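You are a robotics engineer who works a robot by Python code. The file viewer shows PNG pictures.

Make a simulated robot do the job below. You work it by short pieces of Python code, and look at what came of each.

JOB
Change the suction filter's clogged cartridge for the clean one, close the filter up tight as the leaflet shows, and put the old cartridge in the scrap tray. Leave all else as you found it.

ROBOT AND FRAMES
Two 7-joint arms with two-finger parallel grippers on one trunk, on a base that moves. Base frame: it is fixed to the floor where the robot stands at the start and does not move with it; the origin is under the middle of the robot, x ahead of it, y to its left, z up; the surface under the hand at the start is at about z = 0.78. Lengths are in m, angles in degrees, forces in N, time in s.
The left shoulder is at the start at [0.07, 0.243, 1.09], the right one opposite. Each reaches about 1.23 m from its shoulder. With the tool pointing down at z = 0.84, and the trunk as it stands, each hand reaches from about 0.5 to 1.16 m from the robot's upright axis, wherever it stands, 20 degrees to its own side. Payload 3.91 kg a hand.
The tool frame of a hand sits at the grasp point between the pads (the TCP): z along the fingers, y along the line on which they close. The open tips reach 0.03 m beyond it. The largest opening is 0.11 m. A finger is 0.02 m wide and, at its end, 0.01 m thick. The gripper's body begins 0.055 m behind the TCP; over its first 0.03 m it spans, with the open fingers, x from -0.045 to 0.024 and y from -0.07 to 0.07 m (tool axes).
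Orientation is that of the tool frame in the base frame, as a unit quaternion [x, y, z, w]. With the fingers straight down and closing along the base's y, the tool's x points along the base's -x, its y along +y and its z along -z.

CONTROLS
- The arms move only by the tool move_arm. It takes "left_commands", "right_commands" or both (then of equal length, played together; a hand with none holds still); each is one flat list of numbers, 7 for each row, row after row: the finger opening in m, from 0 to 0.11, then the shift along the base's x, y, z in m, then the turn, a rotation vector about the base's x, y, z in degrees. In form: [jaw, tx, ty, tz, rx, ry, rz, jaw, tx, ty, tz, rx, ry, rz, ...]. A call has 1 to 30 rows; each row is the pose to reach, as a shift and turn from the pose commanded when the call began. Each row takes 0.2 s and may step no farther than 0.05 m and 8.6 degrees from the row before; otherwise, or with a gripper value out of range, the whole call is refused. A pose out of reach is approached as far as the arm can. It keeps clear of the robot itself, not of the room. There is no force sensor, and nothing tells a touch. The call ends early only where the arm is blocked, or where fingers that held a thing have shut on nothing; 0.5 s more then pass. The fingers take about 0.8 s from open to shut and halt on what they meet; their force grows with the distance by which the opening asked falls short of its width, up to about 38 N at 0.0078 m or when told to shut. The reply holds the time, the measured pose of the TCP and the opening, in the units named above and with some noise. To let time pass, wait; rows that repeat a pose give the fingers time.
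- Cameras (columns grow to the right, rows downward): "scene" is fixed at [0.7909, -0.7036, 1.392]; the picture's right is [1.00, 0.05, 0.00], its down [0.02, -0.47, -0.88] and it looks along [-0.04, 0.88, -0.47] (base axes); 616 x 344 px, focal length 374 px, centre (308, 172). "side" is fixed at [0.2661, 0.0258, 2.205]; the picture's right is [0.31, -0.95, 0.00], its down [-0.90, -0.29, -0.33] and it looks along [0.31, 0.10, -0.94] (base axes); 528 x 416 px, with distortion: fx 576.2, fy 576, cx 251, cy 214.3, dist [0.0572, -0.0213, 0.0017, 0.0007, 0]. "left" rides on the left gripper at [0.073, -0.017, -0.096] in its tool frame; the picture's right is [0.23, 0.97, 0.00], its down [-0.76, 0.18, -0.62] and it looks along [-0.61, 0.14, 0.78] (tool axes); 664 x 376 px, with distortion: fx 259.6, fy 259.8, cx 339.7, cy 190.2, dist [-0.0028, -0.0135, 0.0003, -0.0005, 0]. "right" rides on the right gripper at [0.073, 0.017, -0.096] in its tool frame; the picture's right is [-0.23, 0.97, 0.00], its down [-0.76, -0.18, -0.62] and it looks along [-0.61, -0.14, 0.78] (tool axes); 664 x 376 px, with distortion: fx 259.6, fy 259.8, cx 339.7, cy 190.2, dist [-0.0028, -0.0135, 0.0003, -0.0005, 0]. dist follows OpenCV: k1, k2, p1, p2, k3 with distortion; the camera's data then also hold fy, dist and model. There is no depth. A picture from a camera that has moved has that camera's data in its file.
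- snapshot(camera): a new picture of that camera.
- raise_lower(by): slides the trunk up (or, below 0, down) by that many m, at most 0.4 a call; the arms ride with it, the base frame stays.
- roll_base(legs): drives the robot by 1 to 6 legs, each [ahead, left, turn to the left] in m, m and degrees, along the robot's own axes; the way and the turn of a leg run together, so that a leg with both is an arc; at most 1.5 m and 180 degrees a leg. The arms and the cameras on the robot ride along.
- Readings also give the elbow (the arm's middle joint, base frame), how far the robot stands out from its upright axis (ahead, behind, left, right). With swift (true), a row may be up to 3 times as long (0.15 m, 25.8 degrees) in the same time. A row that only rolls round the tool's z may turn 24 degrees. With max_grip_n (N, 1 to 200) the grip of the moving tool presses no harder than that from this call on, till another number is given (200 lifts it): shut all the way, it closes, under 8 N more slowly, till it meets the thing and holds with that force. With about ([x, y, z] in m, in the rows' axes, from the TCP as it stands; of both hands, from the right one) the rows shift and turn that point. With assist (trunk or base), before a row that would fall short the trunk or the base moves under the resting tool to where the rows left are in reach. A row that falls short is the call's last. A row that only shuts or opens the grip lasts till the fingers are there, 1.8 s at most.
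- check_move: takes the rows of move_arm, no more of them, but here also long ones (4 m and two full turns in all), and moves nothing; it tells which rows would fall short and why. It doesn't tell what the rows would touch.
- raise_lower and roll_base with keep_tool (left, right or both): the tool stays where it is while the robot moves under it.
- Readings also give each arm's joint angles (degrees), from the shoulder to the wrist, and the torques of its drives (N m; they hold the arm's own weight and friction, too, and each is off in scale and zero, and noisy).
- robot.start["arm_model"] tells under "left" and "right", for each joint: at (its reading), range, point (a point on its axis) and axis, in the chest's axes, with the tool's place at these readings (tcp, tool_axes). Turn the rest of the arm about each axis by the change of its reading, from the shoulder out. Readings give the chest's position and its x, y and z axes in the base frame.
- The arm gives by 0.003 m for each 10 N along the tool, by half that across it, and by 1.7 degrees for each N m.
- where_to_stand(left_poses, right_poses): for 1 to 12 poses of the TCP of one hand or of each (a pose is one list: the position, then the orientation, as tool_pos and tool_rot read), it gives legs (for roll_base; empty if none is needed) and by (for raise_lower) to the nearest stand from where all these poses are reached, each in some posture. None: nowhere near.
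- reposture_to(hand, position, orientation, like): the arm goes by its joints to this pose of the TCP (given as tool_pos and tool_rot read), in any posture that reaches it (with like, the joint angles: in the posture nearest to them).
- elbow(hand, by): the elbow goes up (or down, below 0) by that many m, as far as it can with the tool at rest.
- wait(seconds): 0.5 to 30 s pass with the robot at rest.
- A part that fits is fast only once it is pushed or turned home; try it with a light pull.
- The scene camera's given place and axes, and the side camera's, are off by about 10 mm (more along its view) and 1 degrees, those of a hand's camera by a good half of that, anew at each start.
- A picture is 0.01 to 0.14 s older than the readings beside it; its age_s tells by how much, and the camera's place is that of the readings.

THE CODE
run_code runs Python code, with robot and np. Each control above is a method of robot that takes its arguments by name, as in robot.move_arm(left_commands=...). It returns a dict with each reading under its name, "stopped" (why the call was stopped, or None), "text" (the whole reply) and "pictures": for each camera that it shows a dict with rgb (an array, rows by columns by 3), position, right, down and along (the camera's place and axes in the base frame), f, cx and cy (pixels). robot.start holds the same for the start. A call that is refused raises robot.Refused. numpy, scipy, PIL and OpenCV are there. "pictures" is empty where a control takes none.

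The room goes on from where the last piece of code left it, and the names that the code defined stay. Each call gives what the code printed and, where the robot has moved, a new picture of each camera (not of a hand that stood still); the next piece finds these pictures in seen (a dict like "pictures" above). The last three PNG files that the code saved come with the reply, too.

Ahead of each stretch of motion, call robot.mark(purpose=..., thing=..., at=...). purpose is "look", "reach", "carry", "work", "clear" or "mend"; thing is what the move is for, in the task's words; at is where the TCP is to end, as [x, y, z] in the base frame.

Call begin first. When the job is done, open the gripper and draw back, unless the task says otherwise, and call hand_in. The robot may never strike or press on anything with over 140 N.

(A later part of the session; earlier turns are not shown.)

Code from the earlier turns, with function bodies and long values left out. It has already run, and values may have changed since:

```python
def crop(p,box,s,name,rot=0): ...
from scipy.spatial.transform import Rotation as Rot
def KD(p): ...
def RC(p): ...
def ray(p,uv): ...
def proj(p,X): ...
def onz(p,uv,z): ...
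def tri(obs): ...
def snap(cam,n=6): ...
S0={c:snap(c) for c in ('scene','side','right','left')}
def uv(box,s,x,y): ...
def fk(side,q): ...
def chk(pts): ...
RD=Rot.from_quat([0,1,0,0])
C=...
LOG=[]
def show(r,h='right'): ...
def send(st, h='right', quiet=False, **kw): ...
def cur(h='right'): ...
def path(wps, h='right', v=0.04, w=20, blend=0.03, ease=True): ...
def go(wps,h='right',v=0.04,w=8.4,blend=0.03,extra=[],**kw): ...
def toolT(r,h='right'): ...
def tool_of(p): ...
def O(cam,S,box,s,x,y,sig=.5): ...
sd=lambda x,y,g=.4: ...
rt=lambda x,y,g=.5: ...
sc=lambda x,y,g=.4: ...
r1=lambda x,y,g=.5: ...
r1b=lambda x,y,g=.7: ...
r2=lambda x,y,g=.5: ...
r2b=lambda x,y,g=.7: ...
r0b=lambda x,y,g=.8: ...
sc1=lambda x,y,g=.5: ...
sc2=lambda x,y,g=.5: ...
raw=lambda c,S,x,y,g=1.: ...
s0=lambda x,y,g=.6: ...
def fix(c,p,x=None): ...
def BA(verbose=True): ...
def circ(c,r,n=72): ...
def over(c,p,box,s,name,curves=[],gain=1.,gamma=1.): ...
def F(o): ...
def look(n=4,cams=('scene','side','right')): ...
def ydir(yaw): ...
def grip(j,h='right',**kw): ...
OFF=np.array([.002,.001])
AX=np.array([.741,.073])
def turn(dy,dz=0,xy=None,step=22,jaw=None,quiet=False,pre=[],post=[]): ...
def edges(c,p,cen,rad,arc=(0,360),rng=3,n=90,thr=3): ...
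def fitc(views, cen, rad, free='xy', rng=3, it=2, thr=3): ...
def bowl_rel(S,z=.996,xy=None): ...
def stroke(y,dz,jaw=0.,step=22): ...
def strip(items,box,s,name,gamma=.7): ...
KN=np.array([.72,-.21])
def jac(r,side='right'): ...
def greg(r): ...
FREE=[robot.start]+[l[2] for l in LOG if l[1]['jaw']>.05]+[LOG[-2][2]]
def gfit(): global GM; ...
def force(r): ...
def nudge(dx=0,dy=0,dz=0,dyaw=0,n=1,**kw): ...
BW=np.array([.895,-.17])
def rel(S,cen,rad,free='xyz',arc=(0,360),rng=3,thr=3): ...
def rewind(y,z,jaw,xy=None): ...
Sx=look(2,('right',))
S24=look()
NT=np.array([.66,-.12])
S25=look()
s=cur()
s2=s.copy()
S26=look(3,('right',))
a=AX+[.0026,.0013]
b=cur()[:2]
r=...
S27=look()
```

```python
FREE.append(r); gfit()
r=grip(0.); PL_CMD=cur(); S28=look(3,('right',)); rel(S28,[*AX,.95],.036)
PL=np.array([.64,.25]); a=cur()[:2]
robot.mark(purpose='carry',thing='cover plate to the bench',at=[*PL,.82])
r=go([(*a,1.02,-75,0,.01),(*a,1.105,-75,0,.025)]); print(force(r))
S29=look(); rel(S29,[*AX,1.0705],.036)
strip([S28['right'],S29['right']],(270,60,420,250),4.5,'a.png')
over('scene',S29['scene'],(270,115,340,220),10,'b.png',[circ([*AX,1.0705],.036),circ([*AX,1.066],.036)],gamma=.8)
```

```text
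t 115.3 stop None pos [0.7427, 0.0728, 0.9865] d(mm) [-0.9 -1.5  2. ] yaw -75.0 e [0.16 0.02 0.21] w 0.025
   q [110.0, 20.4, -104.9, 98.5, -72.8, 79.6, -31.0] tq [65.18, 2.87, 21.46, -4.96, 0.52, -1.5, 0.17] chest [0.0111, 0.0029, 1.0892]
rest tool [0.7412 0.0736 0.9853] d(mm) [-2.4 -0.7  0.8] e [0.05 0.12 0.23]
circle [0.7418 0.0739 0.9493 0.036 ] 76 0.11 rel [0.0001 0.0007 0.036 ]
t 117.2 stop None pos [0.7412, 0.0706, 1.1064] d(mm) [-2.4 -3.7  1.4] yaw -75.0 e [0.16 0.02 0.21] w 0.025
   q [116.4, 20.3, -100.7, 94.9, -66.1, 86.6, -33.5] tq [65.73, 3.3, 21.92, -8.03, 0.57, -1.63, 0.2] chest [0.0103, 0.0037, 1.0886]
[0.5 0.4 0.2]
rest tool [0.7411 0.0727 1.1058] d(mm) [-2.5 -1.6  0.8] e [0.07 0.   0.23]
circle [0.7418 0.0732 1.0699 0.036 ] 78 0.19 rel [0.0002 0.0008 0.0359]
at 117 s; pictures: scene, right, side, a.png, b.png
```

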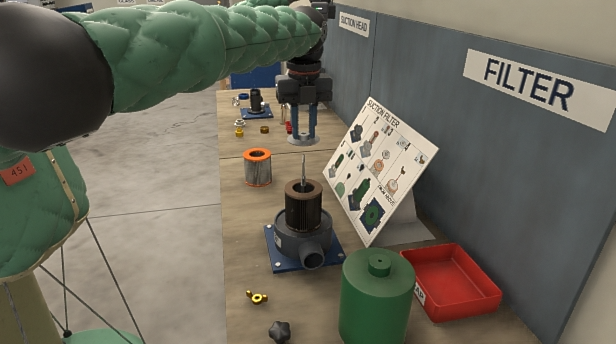

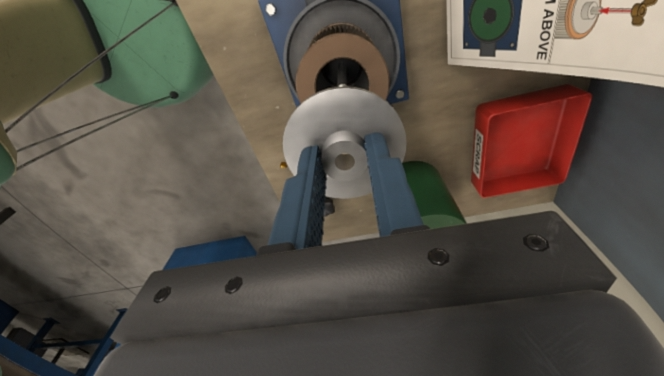

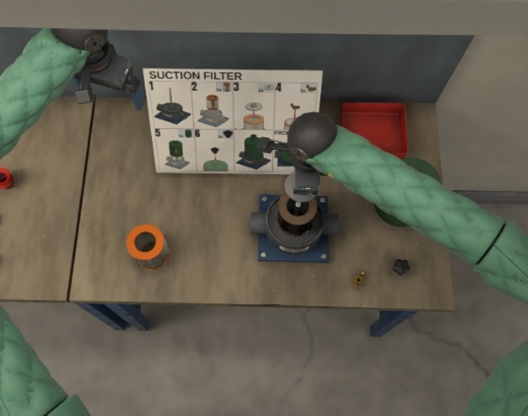

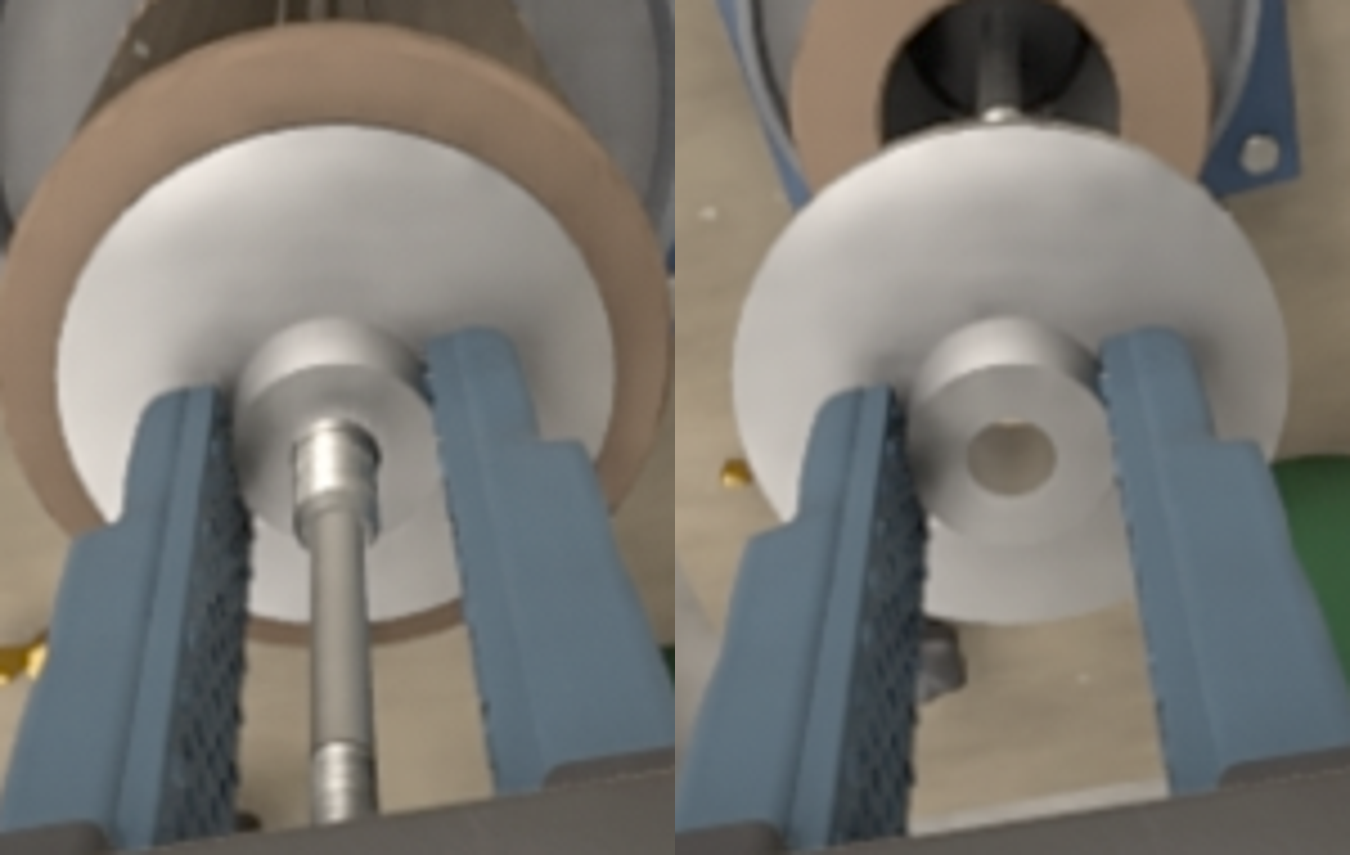

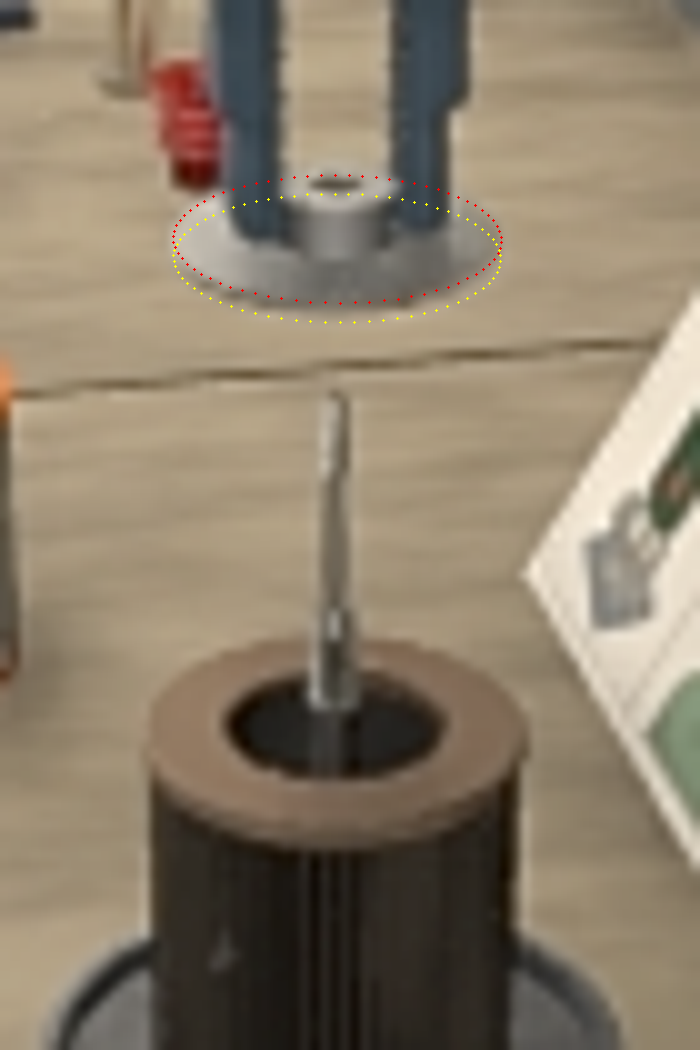

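```python
b=PL+OFF
r=go([(.68,.185,1.08,-115,0),(*b,.95,-145,0),(*b,.845,-150,0,.035),(*b,.822,-150,0,.01)],blend=.05); f=force(r); print(f)
if f[2]>-4 and r['right_tool_pos'][2]<.826:
    r=nudge(dz=-.0065,n=2)
S30=look(); rel(S30,[*PL,.781],.036)
strip([S29['right'],S30['right']],(270,60,420,250),4.5,'a.png')
u=proj(fix('scene',S30['scene']),[*PL,.79])[0].astype(int)
over('scene',S30['scene'],(u[0]-35,u[1]-45,u[0]+35,u[1]+25),10,'b.png',[circ([*PL,.778],.036,24)],gamma=.7)
```

```text
t 120.7 stop None pos [0.6404, 0.2483, 0.8233] d(mm) [-1.6 -2.7  1.3] yaw -150.0 e [-0.06  0.22  0.27] w 0.025
   q [111.3, -2.4, -119.9, 97.0, -69.7, 58.6, 57.8] tq [64.93, 11.21, 19.92, -5.47, 0.61, -1.66, 0.19] chest [0.0108, 0.0062, 1.0893]
[-1.6  0.2  1.4]
t 121.4 stop None pos [0.6388, 0.2482, 0.8203] d(mm) [-3.2 -2.8  4.8] yaw -150.0 e [0.05 0.25 0.13] w 0.025
   q [110.9, -2.5, -120.1, 96.8, -70.0, 58.4, 57.9] tq [57.56, 7.39, 16.37, -4.89, 0.62, -1.9, 0.05] chest [0.0091, 0.0056, 1.0901]
F [  0.8   6.1 -12.5]
rest tool [0.64   0.249  0.8201] d(mm) [-2.  -2.   4.6] e [0.09 0.22 0.24]
circle [0.6405 0.2486 0.7841 0.036 ] 76 0.09 rel [0.0003 0.0007 0.036 ]
at 121 s; pictures: scene, right, side, a.png, b.png
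```

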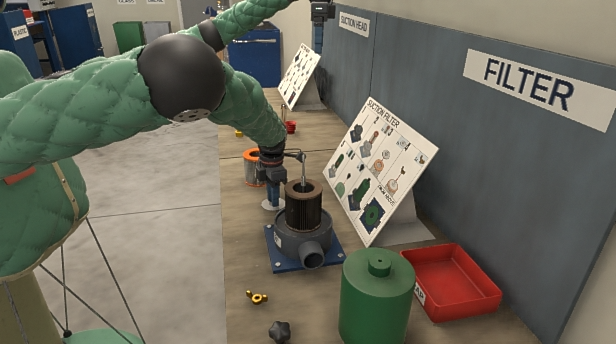

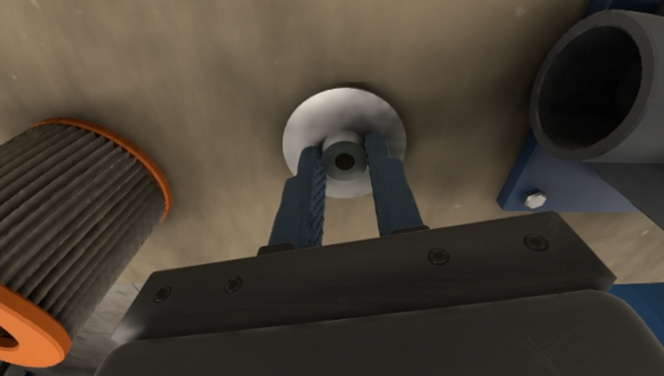

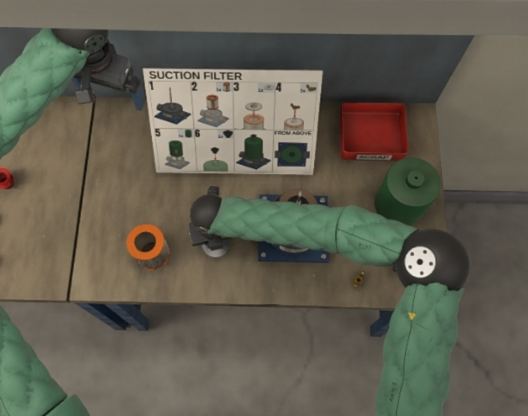

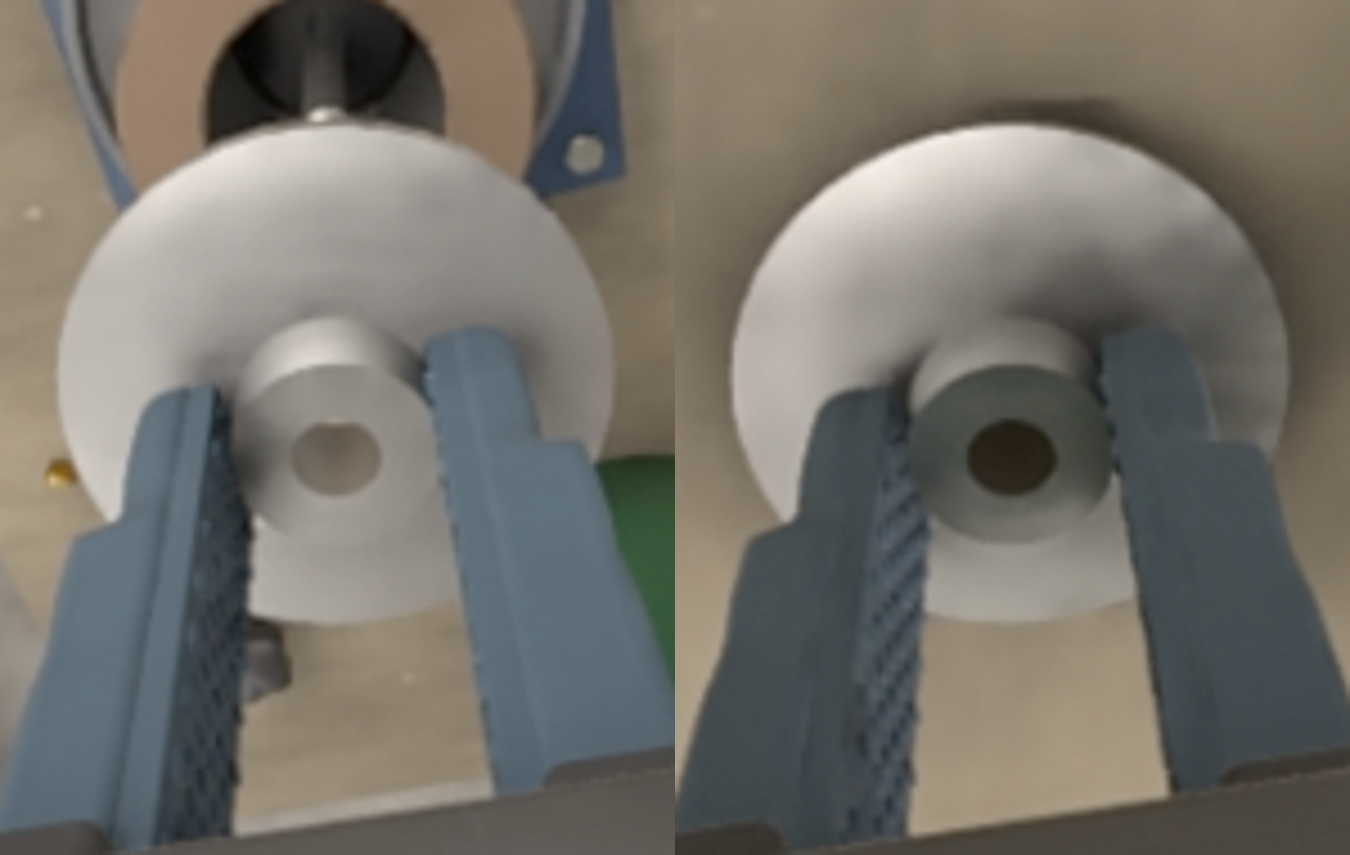

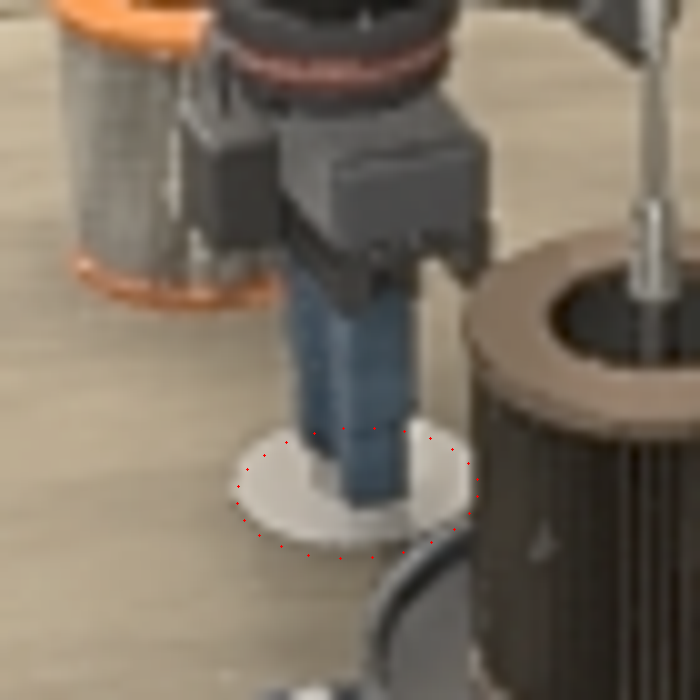

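```python
C['right']['tilt']=0.;C['left']['tilt']=0.
def ori(yaw,tilt): return Rot.from_euler('z',yaw,degrees=True)*RD*Rot.from_euler('y',tilt,degrees=True)
def cur6(h='right'): c=C[h]; return np.array([*c['p'],c['yaw'],c['jaw'],c['tilt']])
def mkrows(part,c):
    rows=[]
    for s in part:
        tl=s[5] if len(s)>5 else c['tilt']
        if abs(tl-c['tilt'])<1e-9: rv=[0,0,s[3]-c['yaw']]
        else: rv=np.degrees((ori(s[3],tl)*ori(c['yaw'],c['tilt']).inv()).as_rotvec())
        rows+=[s[4],*(s[:3]-c['p']),*rv]
    return [float(x) for x in rows]
def show(r,h='right'):
    R=Rot.from_quat(r[h+'_tool_rot']); e=np.degrees((R*ori(C[h]['yaw'],C[h]['tilt']).inv()).as_rotvec())
    print('t',r['clock'],'stop',r['stopped'],'pos',r[h+'_tool_pos'],'d(mm)',np.round((np.array(r[h+'_tool_pos'])-C[h]['p'])*1e3,1),'yaw',round(C[h]['yaw'],1),'e',np.round(e,2),'w',r[h+'_grip_width'],'F',force(r))
    print('   q',r[h+'_joint angles'],'tq',r[h+'_joint torques'],'elbow',r[h+'_elbow'])
def send(st,h='right',quiet=False,**kw):
    st=[np.array(s,float) for s in st]; r=None
    while st:
        part,st=st[:30],st[30:]; c=C[h]
        r=robot.move_arm(**{h+'_commands':mkrows(part,c)},**kw)
        s=part[-1]; C[h]=dict(p=s[:3].copy(),yaw=s[3],jaw=s[4],tilt=s[5] if len(s)>5 else c['tilt']); LOG.append((h,dict(C[h]),r))
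        if r['stopped']:
            print(r['text']); break
    if not quiet: show(r,h)
    return r
def look(n=4,cams=('scene','side','right')):
    S={c:snap(c,n) for c in cams}
    if 'right' in S:
        t,R=tool_of(S['right']); S['t']=t;S['R']=R;S['cmd']=cur6()
        e=np.degrees((Rot.from_matrix(R)*ori(C['right']['yaw'],C['right']['tilt']).inv()).as_rotvec())
        print('rest tool',t,'d(mm)',np.round((t-C['right']['p'])*1e3,1),'e',np.round(e,2))
    return S
def path6(wps,start=None,v=0.04,w=8.3,blend=0.03):
    # waypoints (x,y,z,yaw,jaw,tilt[,v])
    pts=[cur6() if start is None else np.array(start,float)]+[np.array(x[:6],float) for x in wps]; vs=[x[6] if len(x)>6 else v for x in wps]
    D=[pts[0]];V=[vs[0]]
    for i in range(1,len(pts)):
        a,b=pts[i-1],pts[i]
        if i<len(pts)-1:
            c=pts[i+1]; l1=np.linalg.norm((b-a)[:3]); l2=np.linalg.norm((c-b)[:3]); bl=min(blend,l1*.45,l2*.45)
            s=b+(a-b)*bl/max(l1,1e-9); e=b+(c-b)*bl/max(l2,1e-9)
        else: s=b
        a0=D[-1]
        for t in np.linspace(0,1,41)[1:]: D.append(a0+(s-a0)*t);V.append(vs[i-1])
        if i<len(pts)-1:
            for t in np.linspace(0,1,21)[1:]: D.append((1-t)**2*s+2*t*(1-t)*b+t*t*e);V.append(vs[i-1]*(1-t)+vs[i]*t)
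    D=np.array(D);V=np.array(V);d=np.diff(D,axis=0)
    T=np.r_[0,np.cumsum(np.maximum(np.linalg.norm(d[:,:3],axis=1)/V[1:],np.hypot(d[:,3],d[:,5])/w)+1e-9)]
    n=int(np.ceil(T[-1]+1)); k=np.ones(n);k[0]=k[-1]=.5
    return [np.array([np.interp(t,T,D[:,j]) for j in range(6)]) for t in np.cumsum(k)/k.sum()*T[-1]]
def boxpts(x,y,z,st=.006):
    g=[np.linspace(a,b,max(2,int(abs(b-a)/st)+1)) for a,b in (x,y,z)]; return np.stack(np.meshgrid(*g),-1).reshape(-1,3)
def handpts(w):
    P={'fing':np.vstack([boxpts((-.01,.01),(s*w/2,s*(w/2+.011)),(.0,.031)) for s in (1,-1)]+[boxpts((-.011,.011),(s*w/2,s*(w/2+.018)),(-.055,.004)) for s in (1,-1)]),
       'body':np.vstack([boxpts((-.024,.024),(-.075,.075),(-.115,-.055)),boxpts((-.046,0),(-.03,.03),(-.12,-.055))]),
       'cam':boxpts((.05,.098),(-.006,.04),(-.125,-.08)),'wrist':boxpts((-.05,.05),(-.05,.05),(-.24,-.115),.012)}
    return P
CYL={'rod':(*AX,.004,.8,1.033),'base':(*AX,.072,.78,.855),'old':(*AX,.045,.84,.947),'bowl':(*BW,.063,.78,.93),'bboss':(*BW,.02,.78,.948),'new':(.567,.398,.045,.78,.877),'knob':(*KN,.021,.78,.81),'portL':(.715,.16,.032,.79,.845),'portR':(.767,-.014,.032,.79,.845)}
LF=np.array([[.7778,.4679,.78],[.900,.060,.78],[1.056,.108,1.032],[.932,.514,1.034]])
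LFP=np.array([LF[0]*(1-a)*(1-b)+LF[1]*a*(1-b)+LF[2]*a*b+LF[3]*(1-a)*b for a in np.linspace(0,1,60) for b in np.linspace(0,1,45)])
from scipy.spatial import cKDTree
LFT=cKDTree(LFP)
def clear(st,w=None,skip=(),load=None):
    best={}
    for i,s in enumerate(st):
        R=ori(s[3],s[5] if len(s)>5 else 0).as_matrix(); H=handpts(s[4] if w is None else w)
        if load is not None: H['load']=load
        for hn,Pn in H.items():
            X=Pn@R.T+s[:3]
            ds={'leaf':LFT.query(X[::3])[0].min(),'table':X[:,2].min()-.779}
            for n,(x,y,r_,z0,z1) in CYL.items():
                dr=np.hypot(X[:,0]-x,X[:,1]-y)-r_; dz=X[:,2]-z1
                ds[n]=np.where((dr<0)&(dz<0),np.maximum(dr,dz),np.hypot(np.maximum(dr,0),np.maximum(dz,0))).min()
            for n,d in ds.items():
                if n not in skip and d<.04 and d<best.get((hn,n),(9,))[0]: best[(hn,n)]=(round(float(d),3),i)
    print(len(st),'rows',best)
def check(st):
    st=list(st); k=max(1,int(np.ceil(len(st)/29))); sub=st[::-1][::k][::-1]
    print(robot.check_move(right_commands=mkrows(sub,C['right']))['text'])
OFF3=np.array([.0025,.0014,-.0013])
def tz(yaw,tilt): return ori(yaw,tilt).as_matrix()[:,2]
YO=-160
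GO=np.array([*AX,.927])+OFF3-.015*tz(YO,45)
s0_=cur6(); s0_[2]=.8195; s0_[4]=.045
stA=path6([(*s0_[:2],.89,-150,.05,2,.03),(.625,.17,1.0,-155,.09,25),(*(GO-.095*tz(YO,45)),YO,.11,43),(*(GO-.045*tz(YO,45)),YO,.11,45,.025)],start=s0_,blend=.035)
clear(stA+[np.array([*GO,YO,.11,45])]); check(stA+[np.array([*GO,YO,.11,45])])
# tray corners
tr=[tri([(fix('side',S0['side']),np.array(a,float)),(fix('scene',S0['scene']),np.array(b,float))]) for a,b in [((341,103),(456,243)),((407,103),(503,294)),((409,153),(435,308)),((341,152),(399,252))]]
print(tr)
crop(S0['scene'],(390,230,515,330),8,'a.png'); crop(S0['side'],(330,90,420,170),10,'b.png')
```

```text
13 rows {('fing', 'table'): (0.024, 0), ('fing', 'old'): (0.01, 12), ('body', 'rod'): (0.026, 12), ('body', 'old'): (0.021, 12), ('cam', 'rod'): (0.015, 12)}
every row is in reach
[(array([1.1109, 0.0507, 0.8204]), [array([ 0.2, -0.7]), array([-0.8,  0.3])]), (array([ 1.1555, -0.1173,  0.8301]), [array([-0.,  0.]), array([ 0., -0.])]), (array([ 1.0148, -0.1569,  0.8242]), [array([-0.1,  0.5]), array([ 0.7, -0.3])]), (array([0.9705, 0.0122, 0.8165]), [array([ 0.1, -0.4]), array([-0.4,  0.2])])]
at 121 s; pictures: scene, side, a.png, b.png
```

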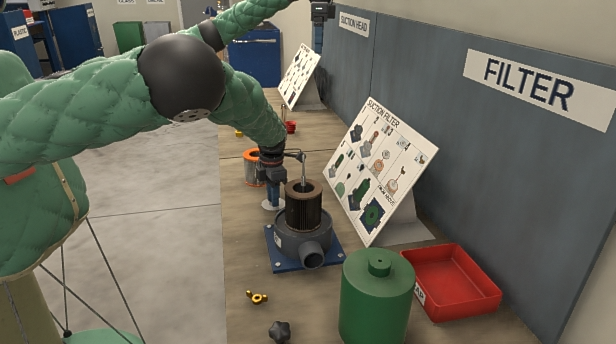

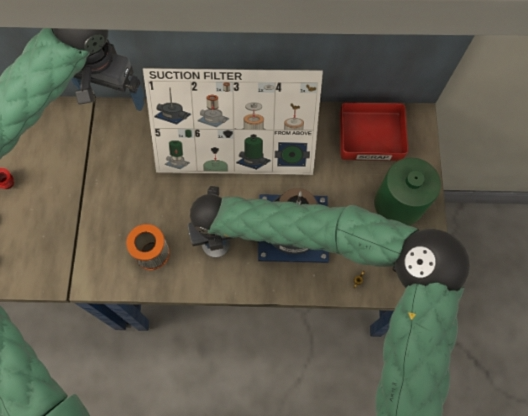

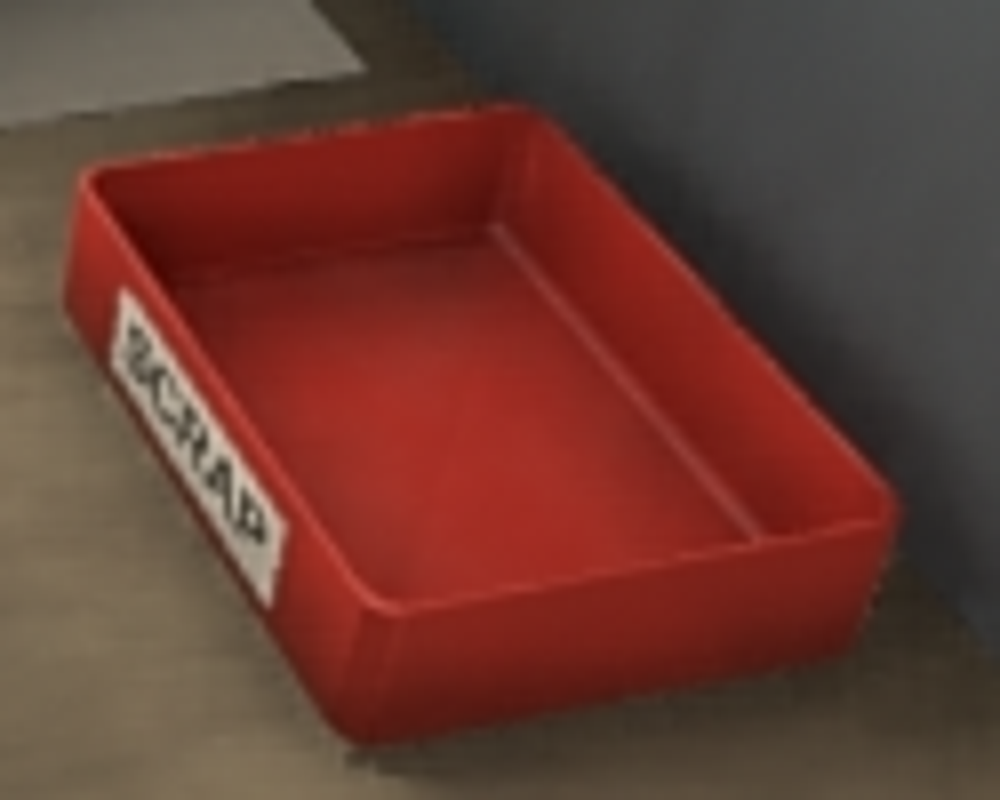

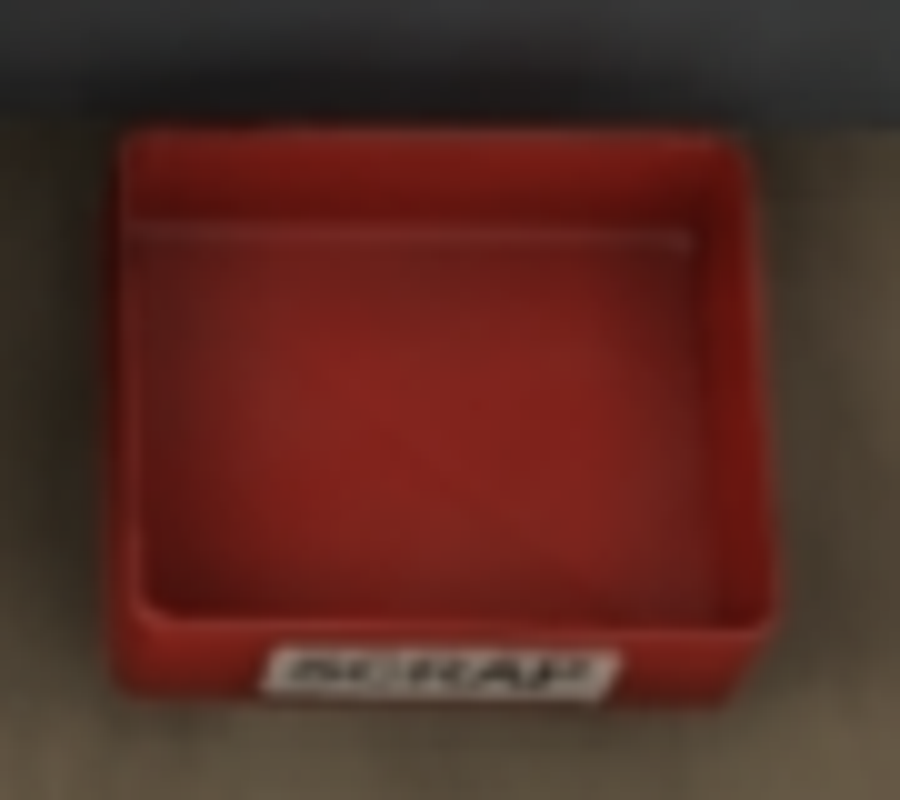

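```python
robot.mark(purpose='clear',thing='cover plate',at=[*PL,.88])
s=s0_.copy(); s[4]=.027; s[2]=.819
r=send([s,s0_]); FREE.append(r); gfit(); PL_T=cur6()
S31=look(3,('right',)); rel(S31,[*PL,.784],.036)
robot.mark(purpose='reach',thing='clogged cartridge',at=[float(x) for x in GO-OFF3])
r=send(stA); FREE.append(r); gfit()
S32=look(); rel(S32,[*AX,.946],.045)
over('right',S32['right'],(180,0,520,260),3.5,'a.png',[circ([*AX,.946],.045),circ([*AX,1.032],.003,8)],gamma=.8)
over('scene',S32['scene'],(200,110,350,260),7,'b.png',[],gamma=.8)
```

```text
t 122.2 stop None pos [0.6384, 0.2481, 0.8217] d(mm) [-3.6 -2.9  2.2] yaw -150.0 e [0.05 0.25 0.38] w 0.0452 F [ 0.5  0.9 -1.5]
   q [111.1, -2.4, -119.9, 96.9, -69.9, 58.5, 57.8] tq [64.03, 11.12, 18.51, -6.17, 0.57, -1.58, 0.08] elbow [0.5776, -0.1852, 1.2641]
rest tool [0.6394 0.2508 0.8218] d(mm) [-2.6 -0.2  2.3] e [0.06 0.28 0.2 ]
circle [0.6396 0.2503 0.7845 0.036 ] 80 0.12 rel [0.0001 0.0007 0.0374]
t 125.8 stop None pos [0.7027, 0.0593, 0.9691] d(mm) [-0.9 -0.6  1. ] yaw -160.0 e [-0.09  0.08  0.04] w 0.1099 F [ 0.6 -0.2  1.9]
   q [128.4, 19.4, -128.3, 123.8, -126.9, 48.3, 103.8] tq [55.76, 2.98, 16.29, -7.2, 0.06, -1.44, 0.14] elbow [0.4933, -0.3949, 1.3948]
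rest tool [0.7015 0.0594 0.9691] d(mm) [-2.2 -0.5  1. ] e [-0.16  0.    0.14]
circle [0.7425 0.0732 0.9469 0.045 ] 87 0.26 rel [0.015  0.0011 0.0463]
at 126 s; pictures: scene, right, side, a.png, b.png
```

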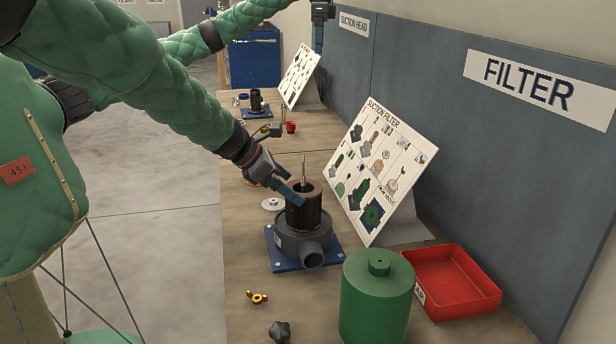

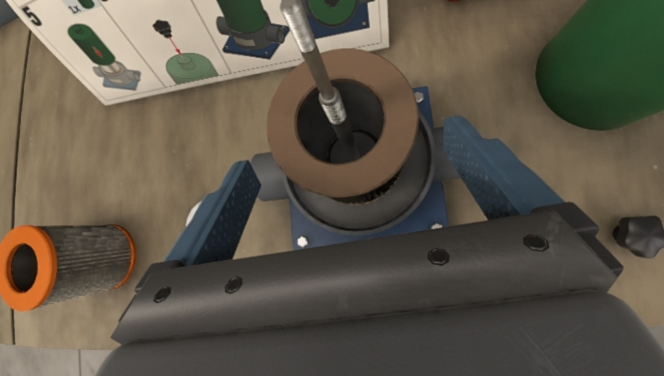

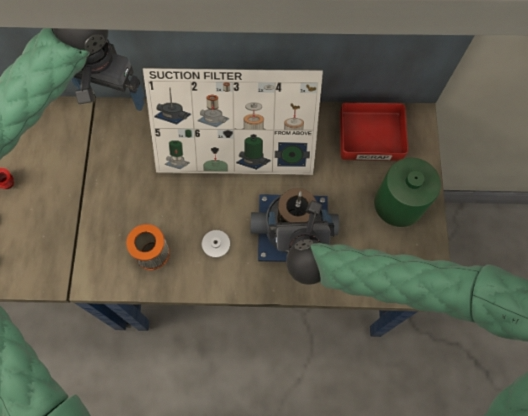

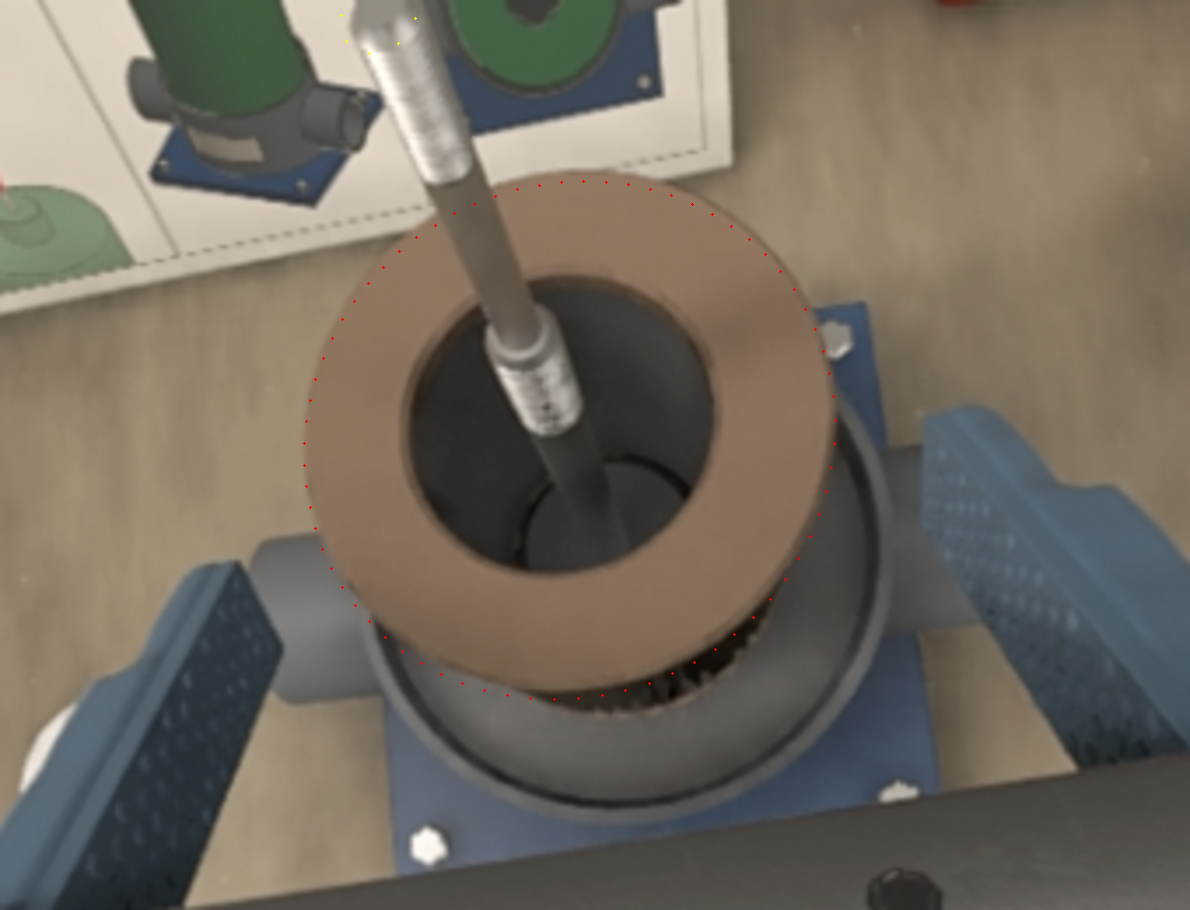

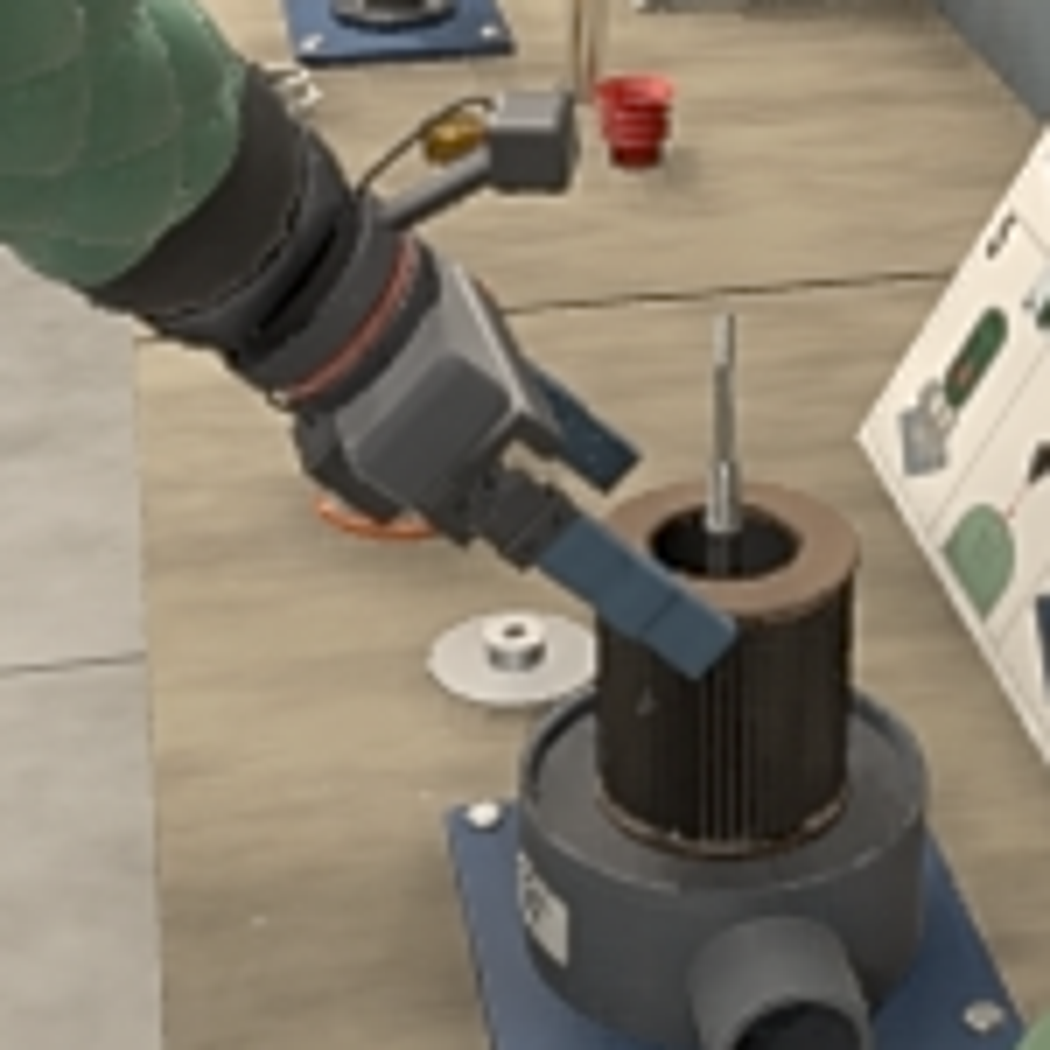

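```python
r=send(path6([(*GO,YO,.11,45,.02)]))
r=grip(0.,max_grip_n=28); OLD_CMD=cur6()
S33=look(); vO,xO=rel(S33,[*AX,.946],.045,rng=6)
over('right',S33['right'],(180,0,520,260),3.5,'a.png',[circ(vO[:3],.045),circ([*AX,1.032],.003,8)],gamma=.8)
TR=np.array([1.061,-.048]); YT=-188
ld=np.vstack([circ([*AX,z],.045,36) for z in np.linspace(.848,.946,10)]); LOAD=(ld-(GO-OFF3))@ori(YO,45).as_matrix()
GT=np.array([*TR,.927-.848+.783])+OFF3-.015*tz(YT,45)
stB=path6([(*(GO+[0,0,.03]),YO,0,45,.012),(*(GO+[0,0,.235]),YO,0,45,.035),(.90,-.015,1.15,-178,0,45),(*(GT+[0,0,.15]),YT,0,45),(*(GT+[0,0,.03]),YT,0,45,.03),(*(GT+[0,0,.002]),YT,0,45,.012)],blend=.04)
clear(stB,w=.09,skip=('old',),load=LOAD); check(stB)
```

```text
t 127.2 stop None pos [0.733, 0.069, 0.9375] d(mm) [-0.5 -1.8  1.2] yaw -160.0 e [-0.09  0.08  0.04] w 0.1099 F [-0.4  0.8  1.4]
   q [122.1, 19.6, -126.3, 119.6, -129.4, 49.9, 101.1] tq [59.33, 2.22, 18.26, -5.36, 0.09, -1.4, 0.19] elbow [0.5199, -0.3972, 1.3496]
t 128.8 stop None pos [0.732, 0.0699, 0.9379] d(mm) [-1.5 -0.9  1.6] yaw -160.0 e [-0.22  0.21 -0.01] w 0.0892 F [-0.9 -0.5 -1.3]
   q [122.1, 19.6, -126.2, 119.5, -129.0, 49.8, 100.8] tq [56.82, 2.9, 17.17, -4.52, 0.19, -1.72, 0.21] elbow [0.5199, -0.3972, 1.3496]
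rest tool [0.7323 0.0701 0.9373] d(mm) [-1.2 -0.7  1. ] e [-0.22  0.31  0.13]
circle [0.7431 0.0734 0.9459 0.045 ] 72 0.24 rel [0.0141 0.0007 0.0018]
25 rows {('body', 'rod'): (0.026, 2), ('cam', 'rod'): (0.018, 0), ('load', 'rod'): (0.038, 0), ('load', 'base'): (-0.002, 0), ('load', 'portL'): (0.015, 0), ('load', 'portR'): (0.017, 0), ('body', 'bowl'): (0.02, 24), ('wrist', 'bowl'): (0.033, 24), ('load', 'table'): (0.005, 24)}
every row is in reach
at 129 s; pictures: scene, right, side, a.png
```

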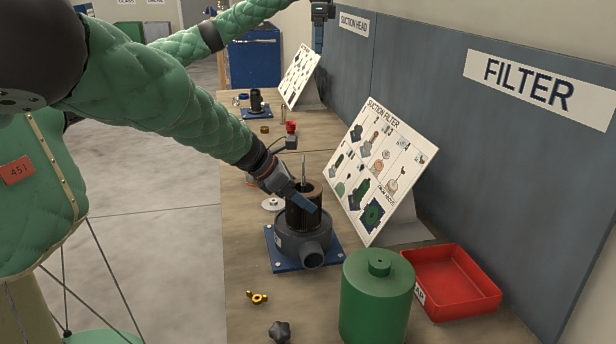

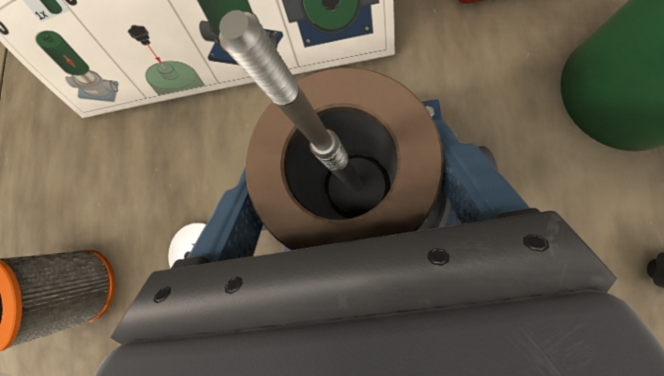

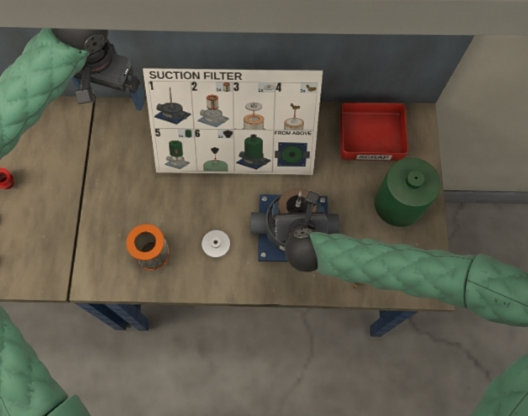

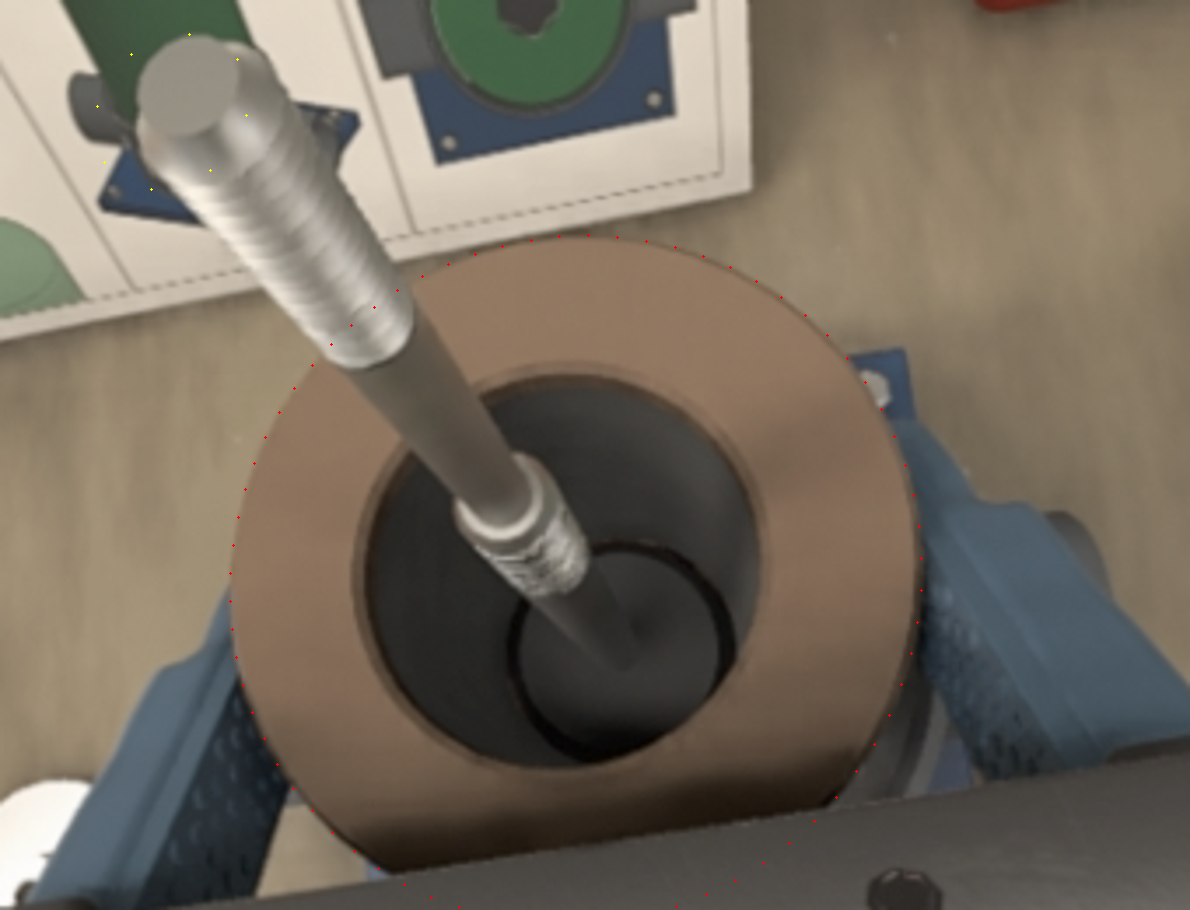

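```python
robot.mark(purpose='carry',thing='old cartridge to the scrap tray',at=[float(x) for x in GT-OFF3])
r=send(path6([(*(GO+[0,0,.03]),YO,0,45,.012),(*(GO+[0,0,.215]),YO,0,45,.035)]))
S34=look(); rel(S34,[*AX,.946+.215],.045,rng=6)
over('right',S34['right'],(180,0,520,260),3.5,'a.png',[],gamma=.8)
over('scene',S34['scene'],(230,70,360,270),5.5,'b.png',[circ([*AX,.848+.215],.045),circ([*AX,.946+.215],.045)],gamma=.8)
```

```text
t 131.7 stop None pos [0.7311, 0.0674, 1.1524] d(mm) [-2.4 -3.4  1.1] yaw -160.0 e [-0.07 -0.02  0.04] w 0.0892 F [ 0.2 -1.2  4.1]
   q [138.5, 22.7, -120.8, 115.4, -100.3, 48.0, 80.2] tq [53.22, 2.61, 17.24, -13.94, -0.04, -1.66, 0.17] elbow [0.4226, -0.4238, 1.4588]
rest tool [0.7319 0.0688 1.1524] d(mm) [-1.6 -2.   1.1] e [-0.08 -0.11  0.1 ]
circle [0.7429 0.0721 1.1611 0.045 ] 76 0.24 rel [0.0142 0.0007 0.0021]
at 132 s; pictures: scene, right, side, a.png, b.png
```

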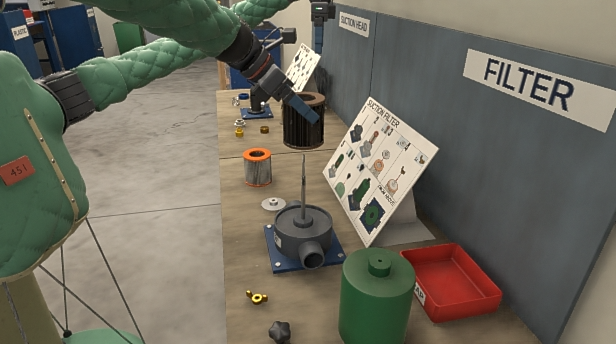

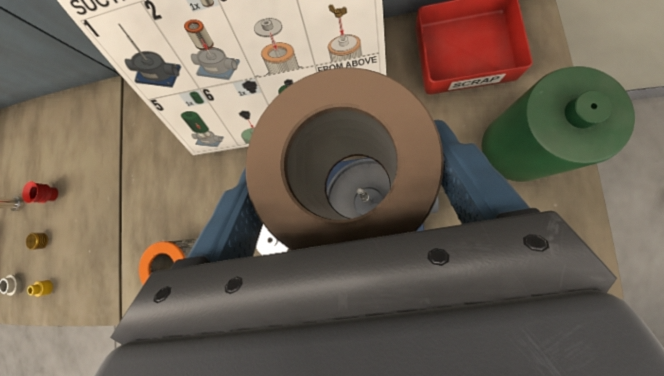

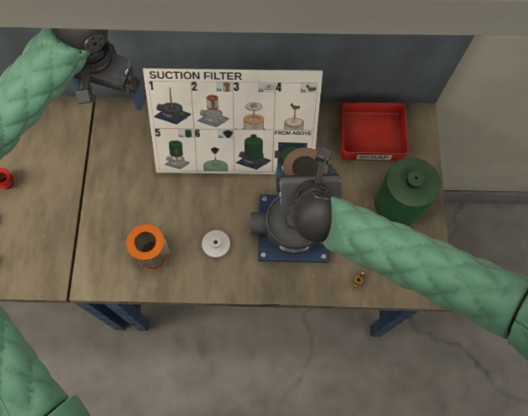

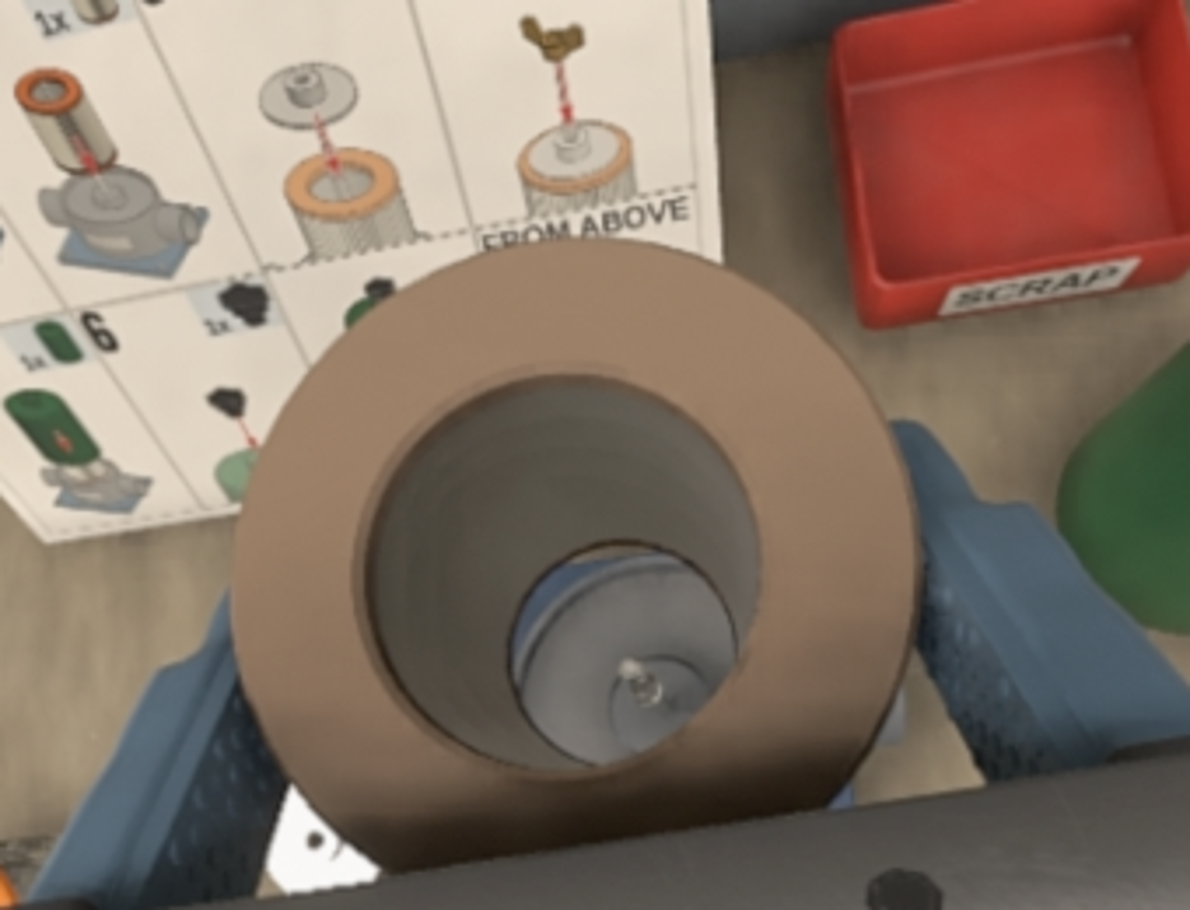

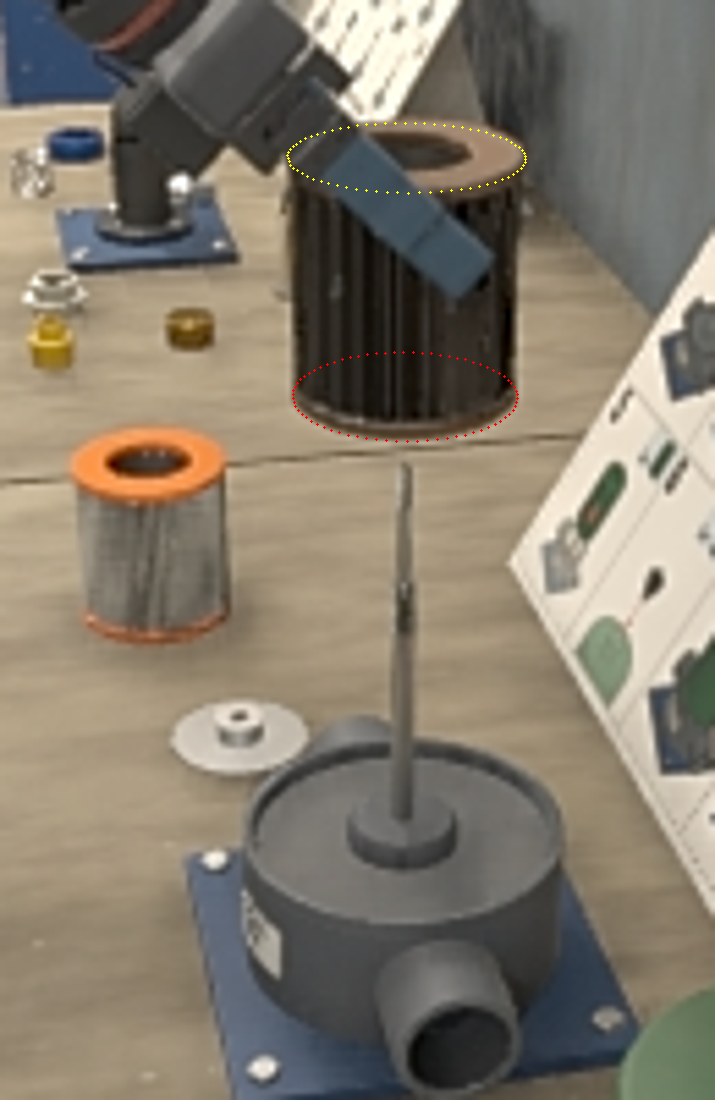

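```python
stB=path6([(.86,.0,1.15,-175,0,45),(*(GT+[-.03,0,.19]),YT+2,0,45),(*(GT+[0,0,.10]),YT,0,45),(*(GT+[0,0,.05]),YT,0,45,.03)],blend=.05)
clear(stB,w=.09,skip=('old',),load=LOAD)
r=send(stB); F0=force(r)
S35=look(); rel(S35,[*TR,.946-.065+.05],.045,rng=6)
over('scene',S35['scene'],(300,130,520,344),5,'b.png',[circ([*TR,.783],.045)],gamma=.8)
```

```text
14 rows {('load', 'rod'): (0.03, 1)}
t 134.9 stop None pos [1.0522, -0.048, 0.9234] d(mm) [-0.8 -2.9  2.1] yaw -188.0 e [-0.1  -0.    0.14] w 0.0892 F [0.2 0.1 3. ]
   q [108.0, 17.0, -122.9, 76.5, -114.7, 52.3, 83.4] tq [79.66, 2.1, 20.3, -8.69, 0.02, -1.69, 0.15] elbow [0.5783, -0.3745, 1.2312]
rest tool [ 1.0512 -0.0475  0.9222] d(mm) [-1.8 -2.4  0.9] e [0.02 0.01 0.25]
circle [ 1.0622 -0.0497  0.9309  0.045 ] 73 0.33 rel [0.014  0.0007 0.0018]
at 135 s; pictures: scene, right, side, b.png
```

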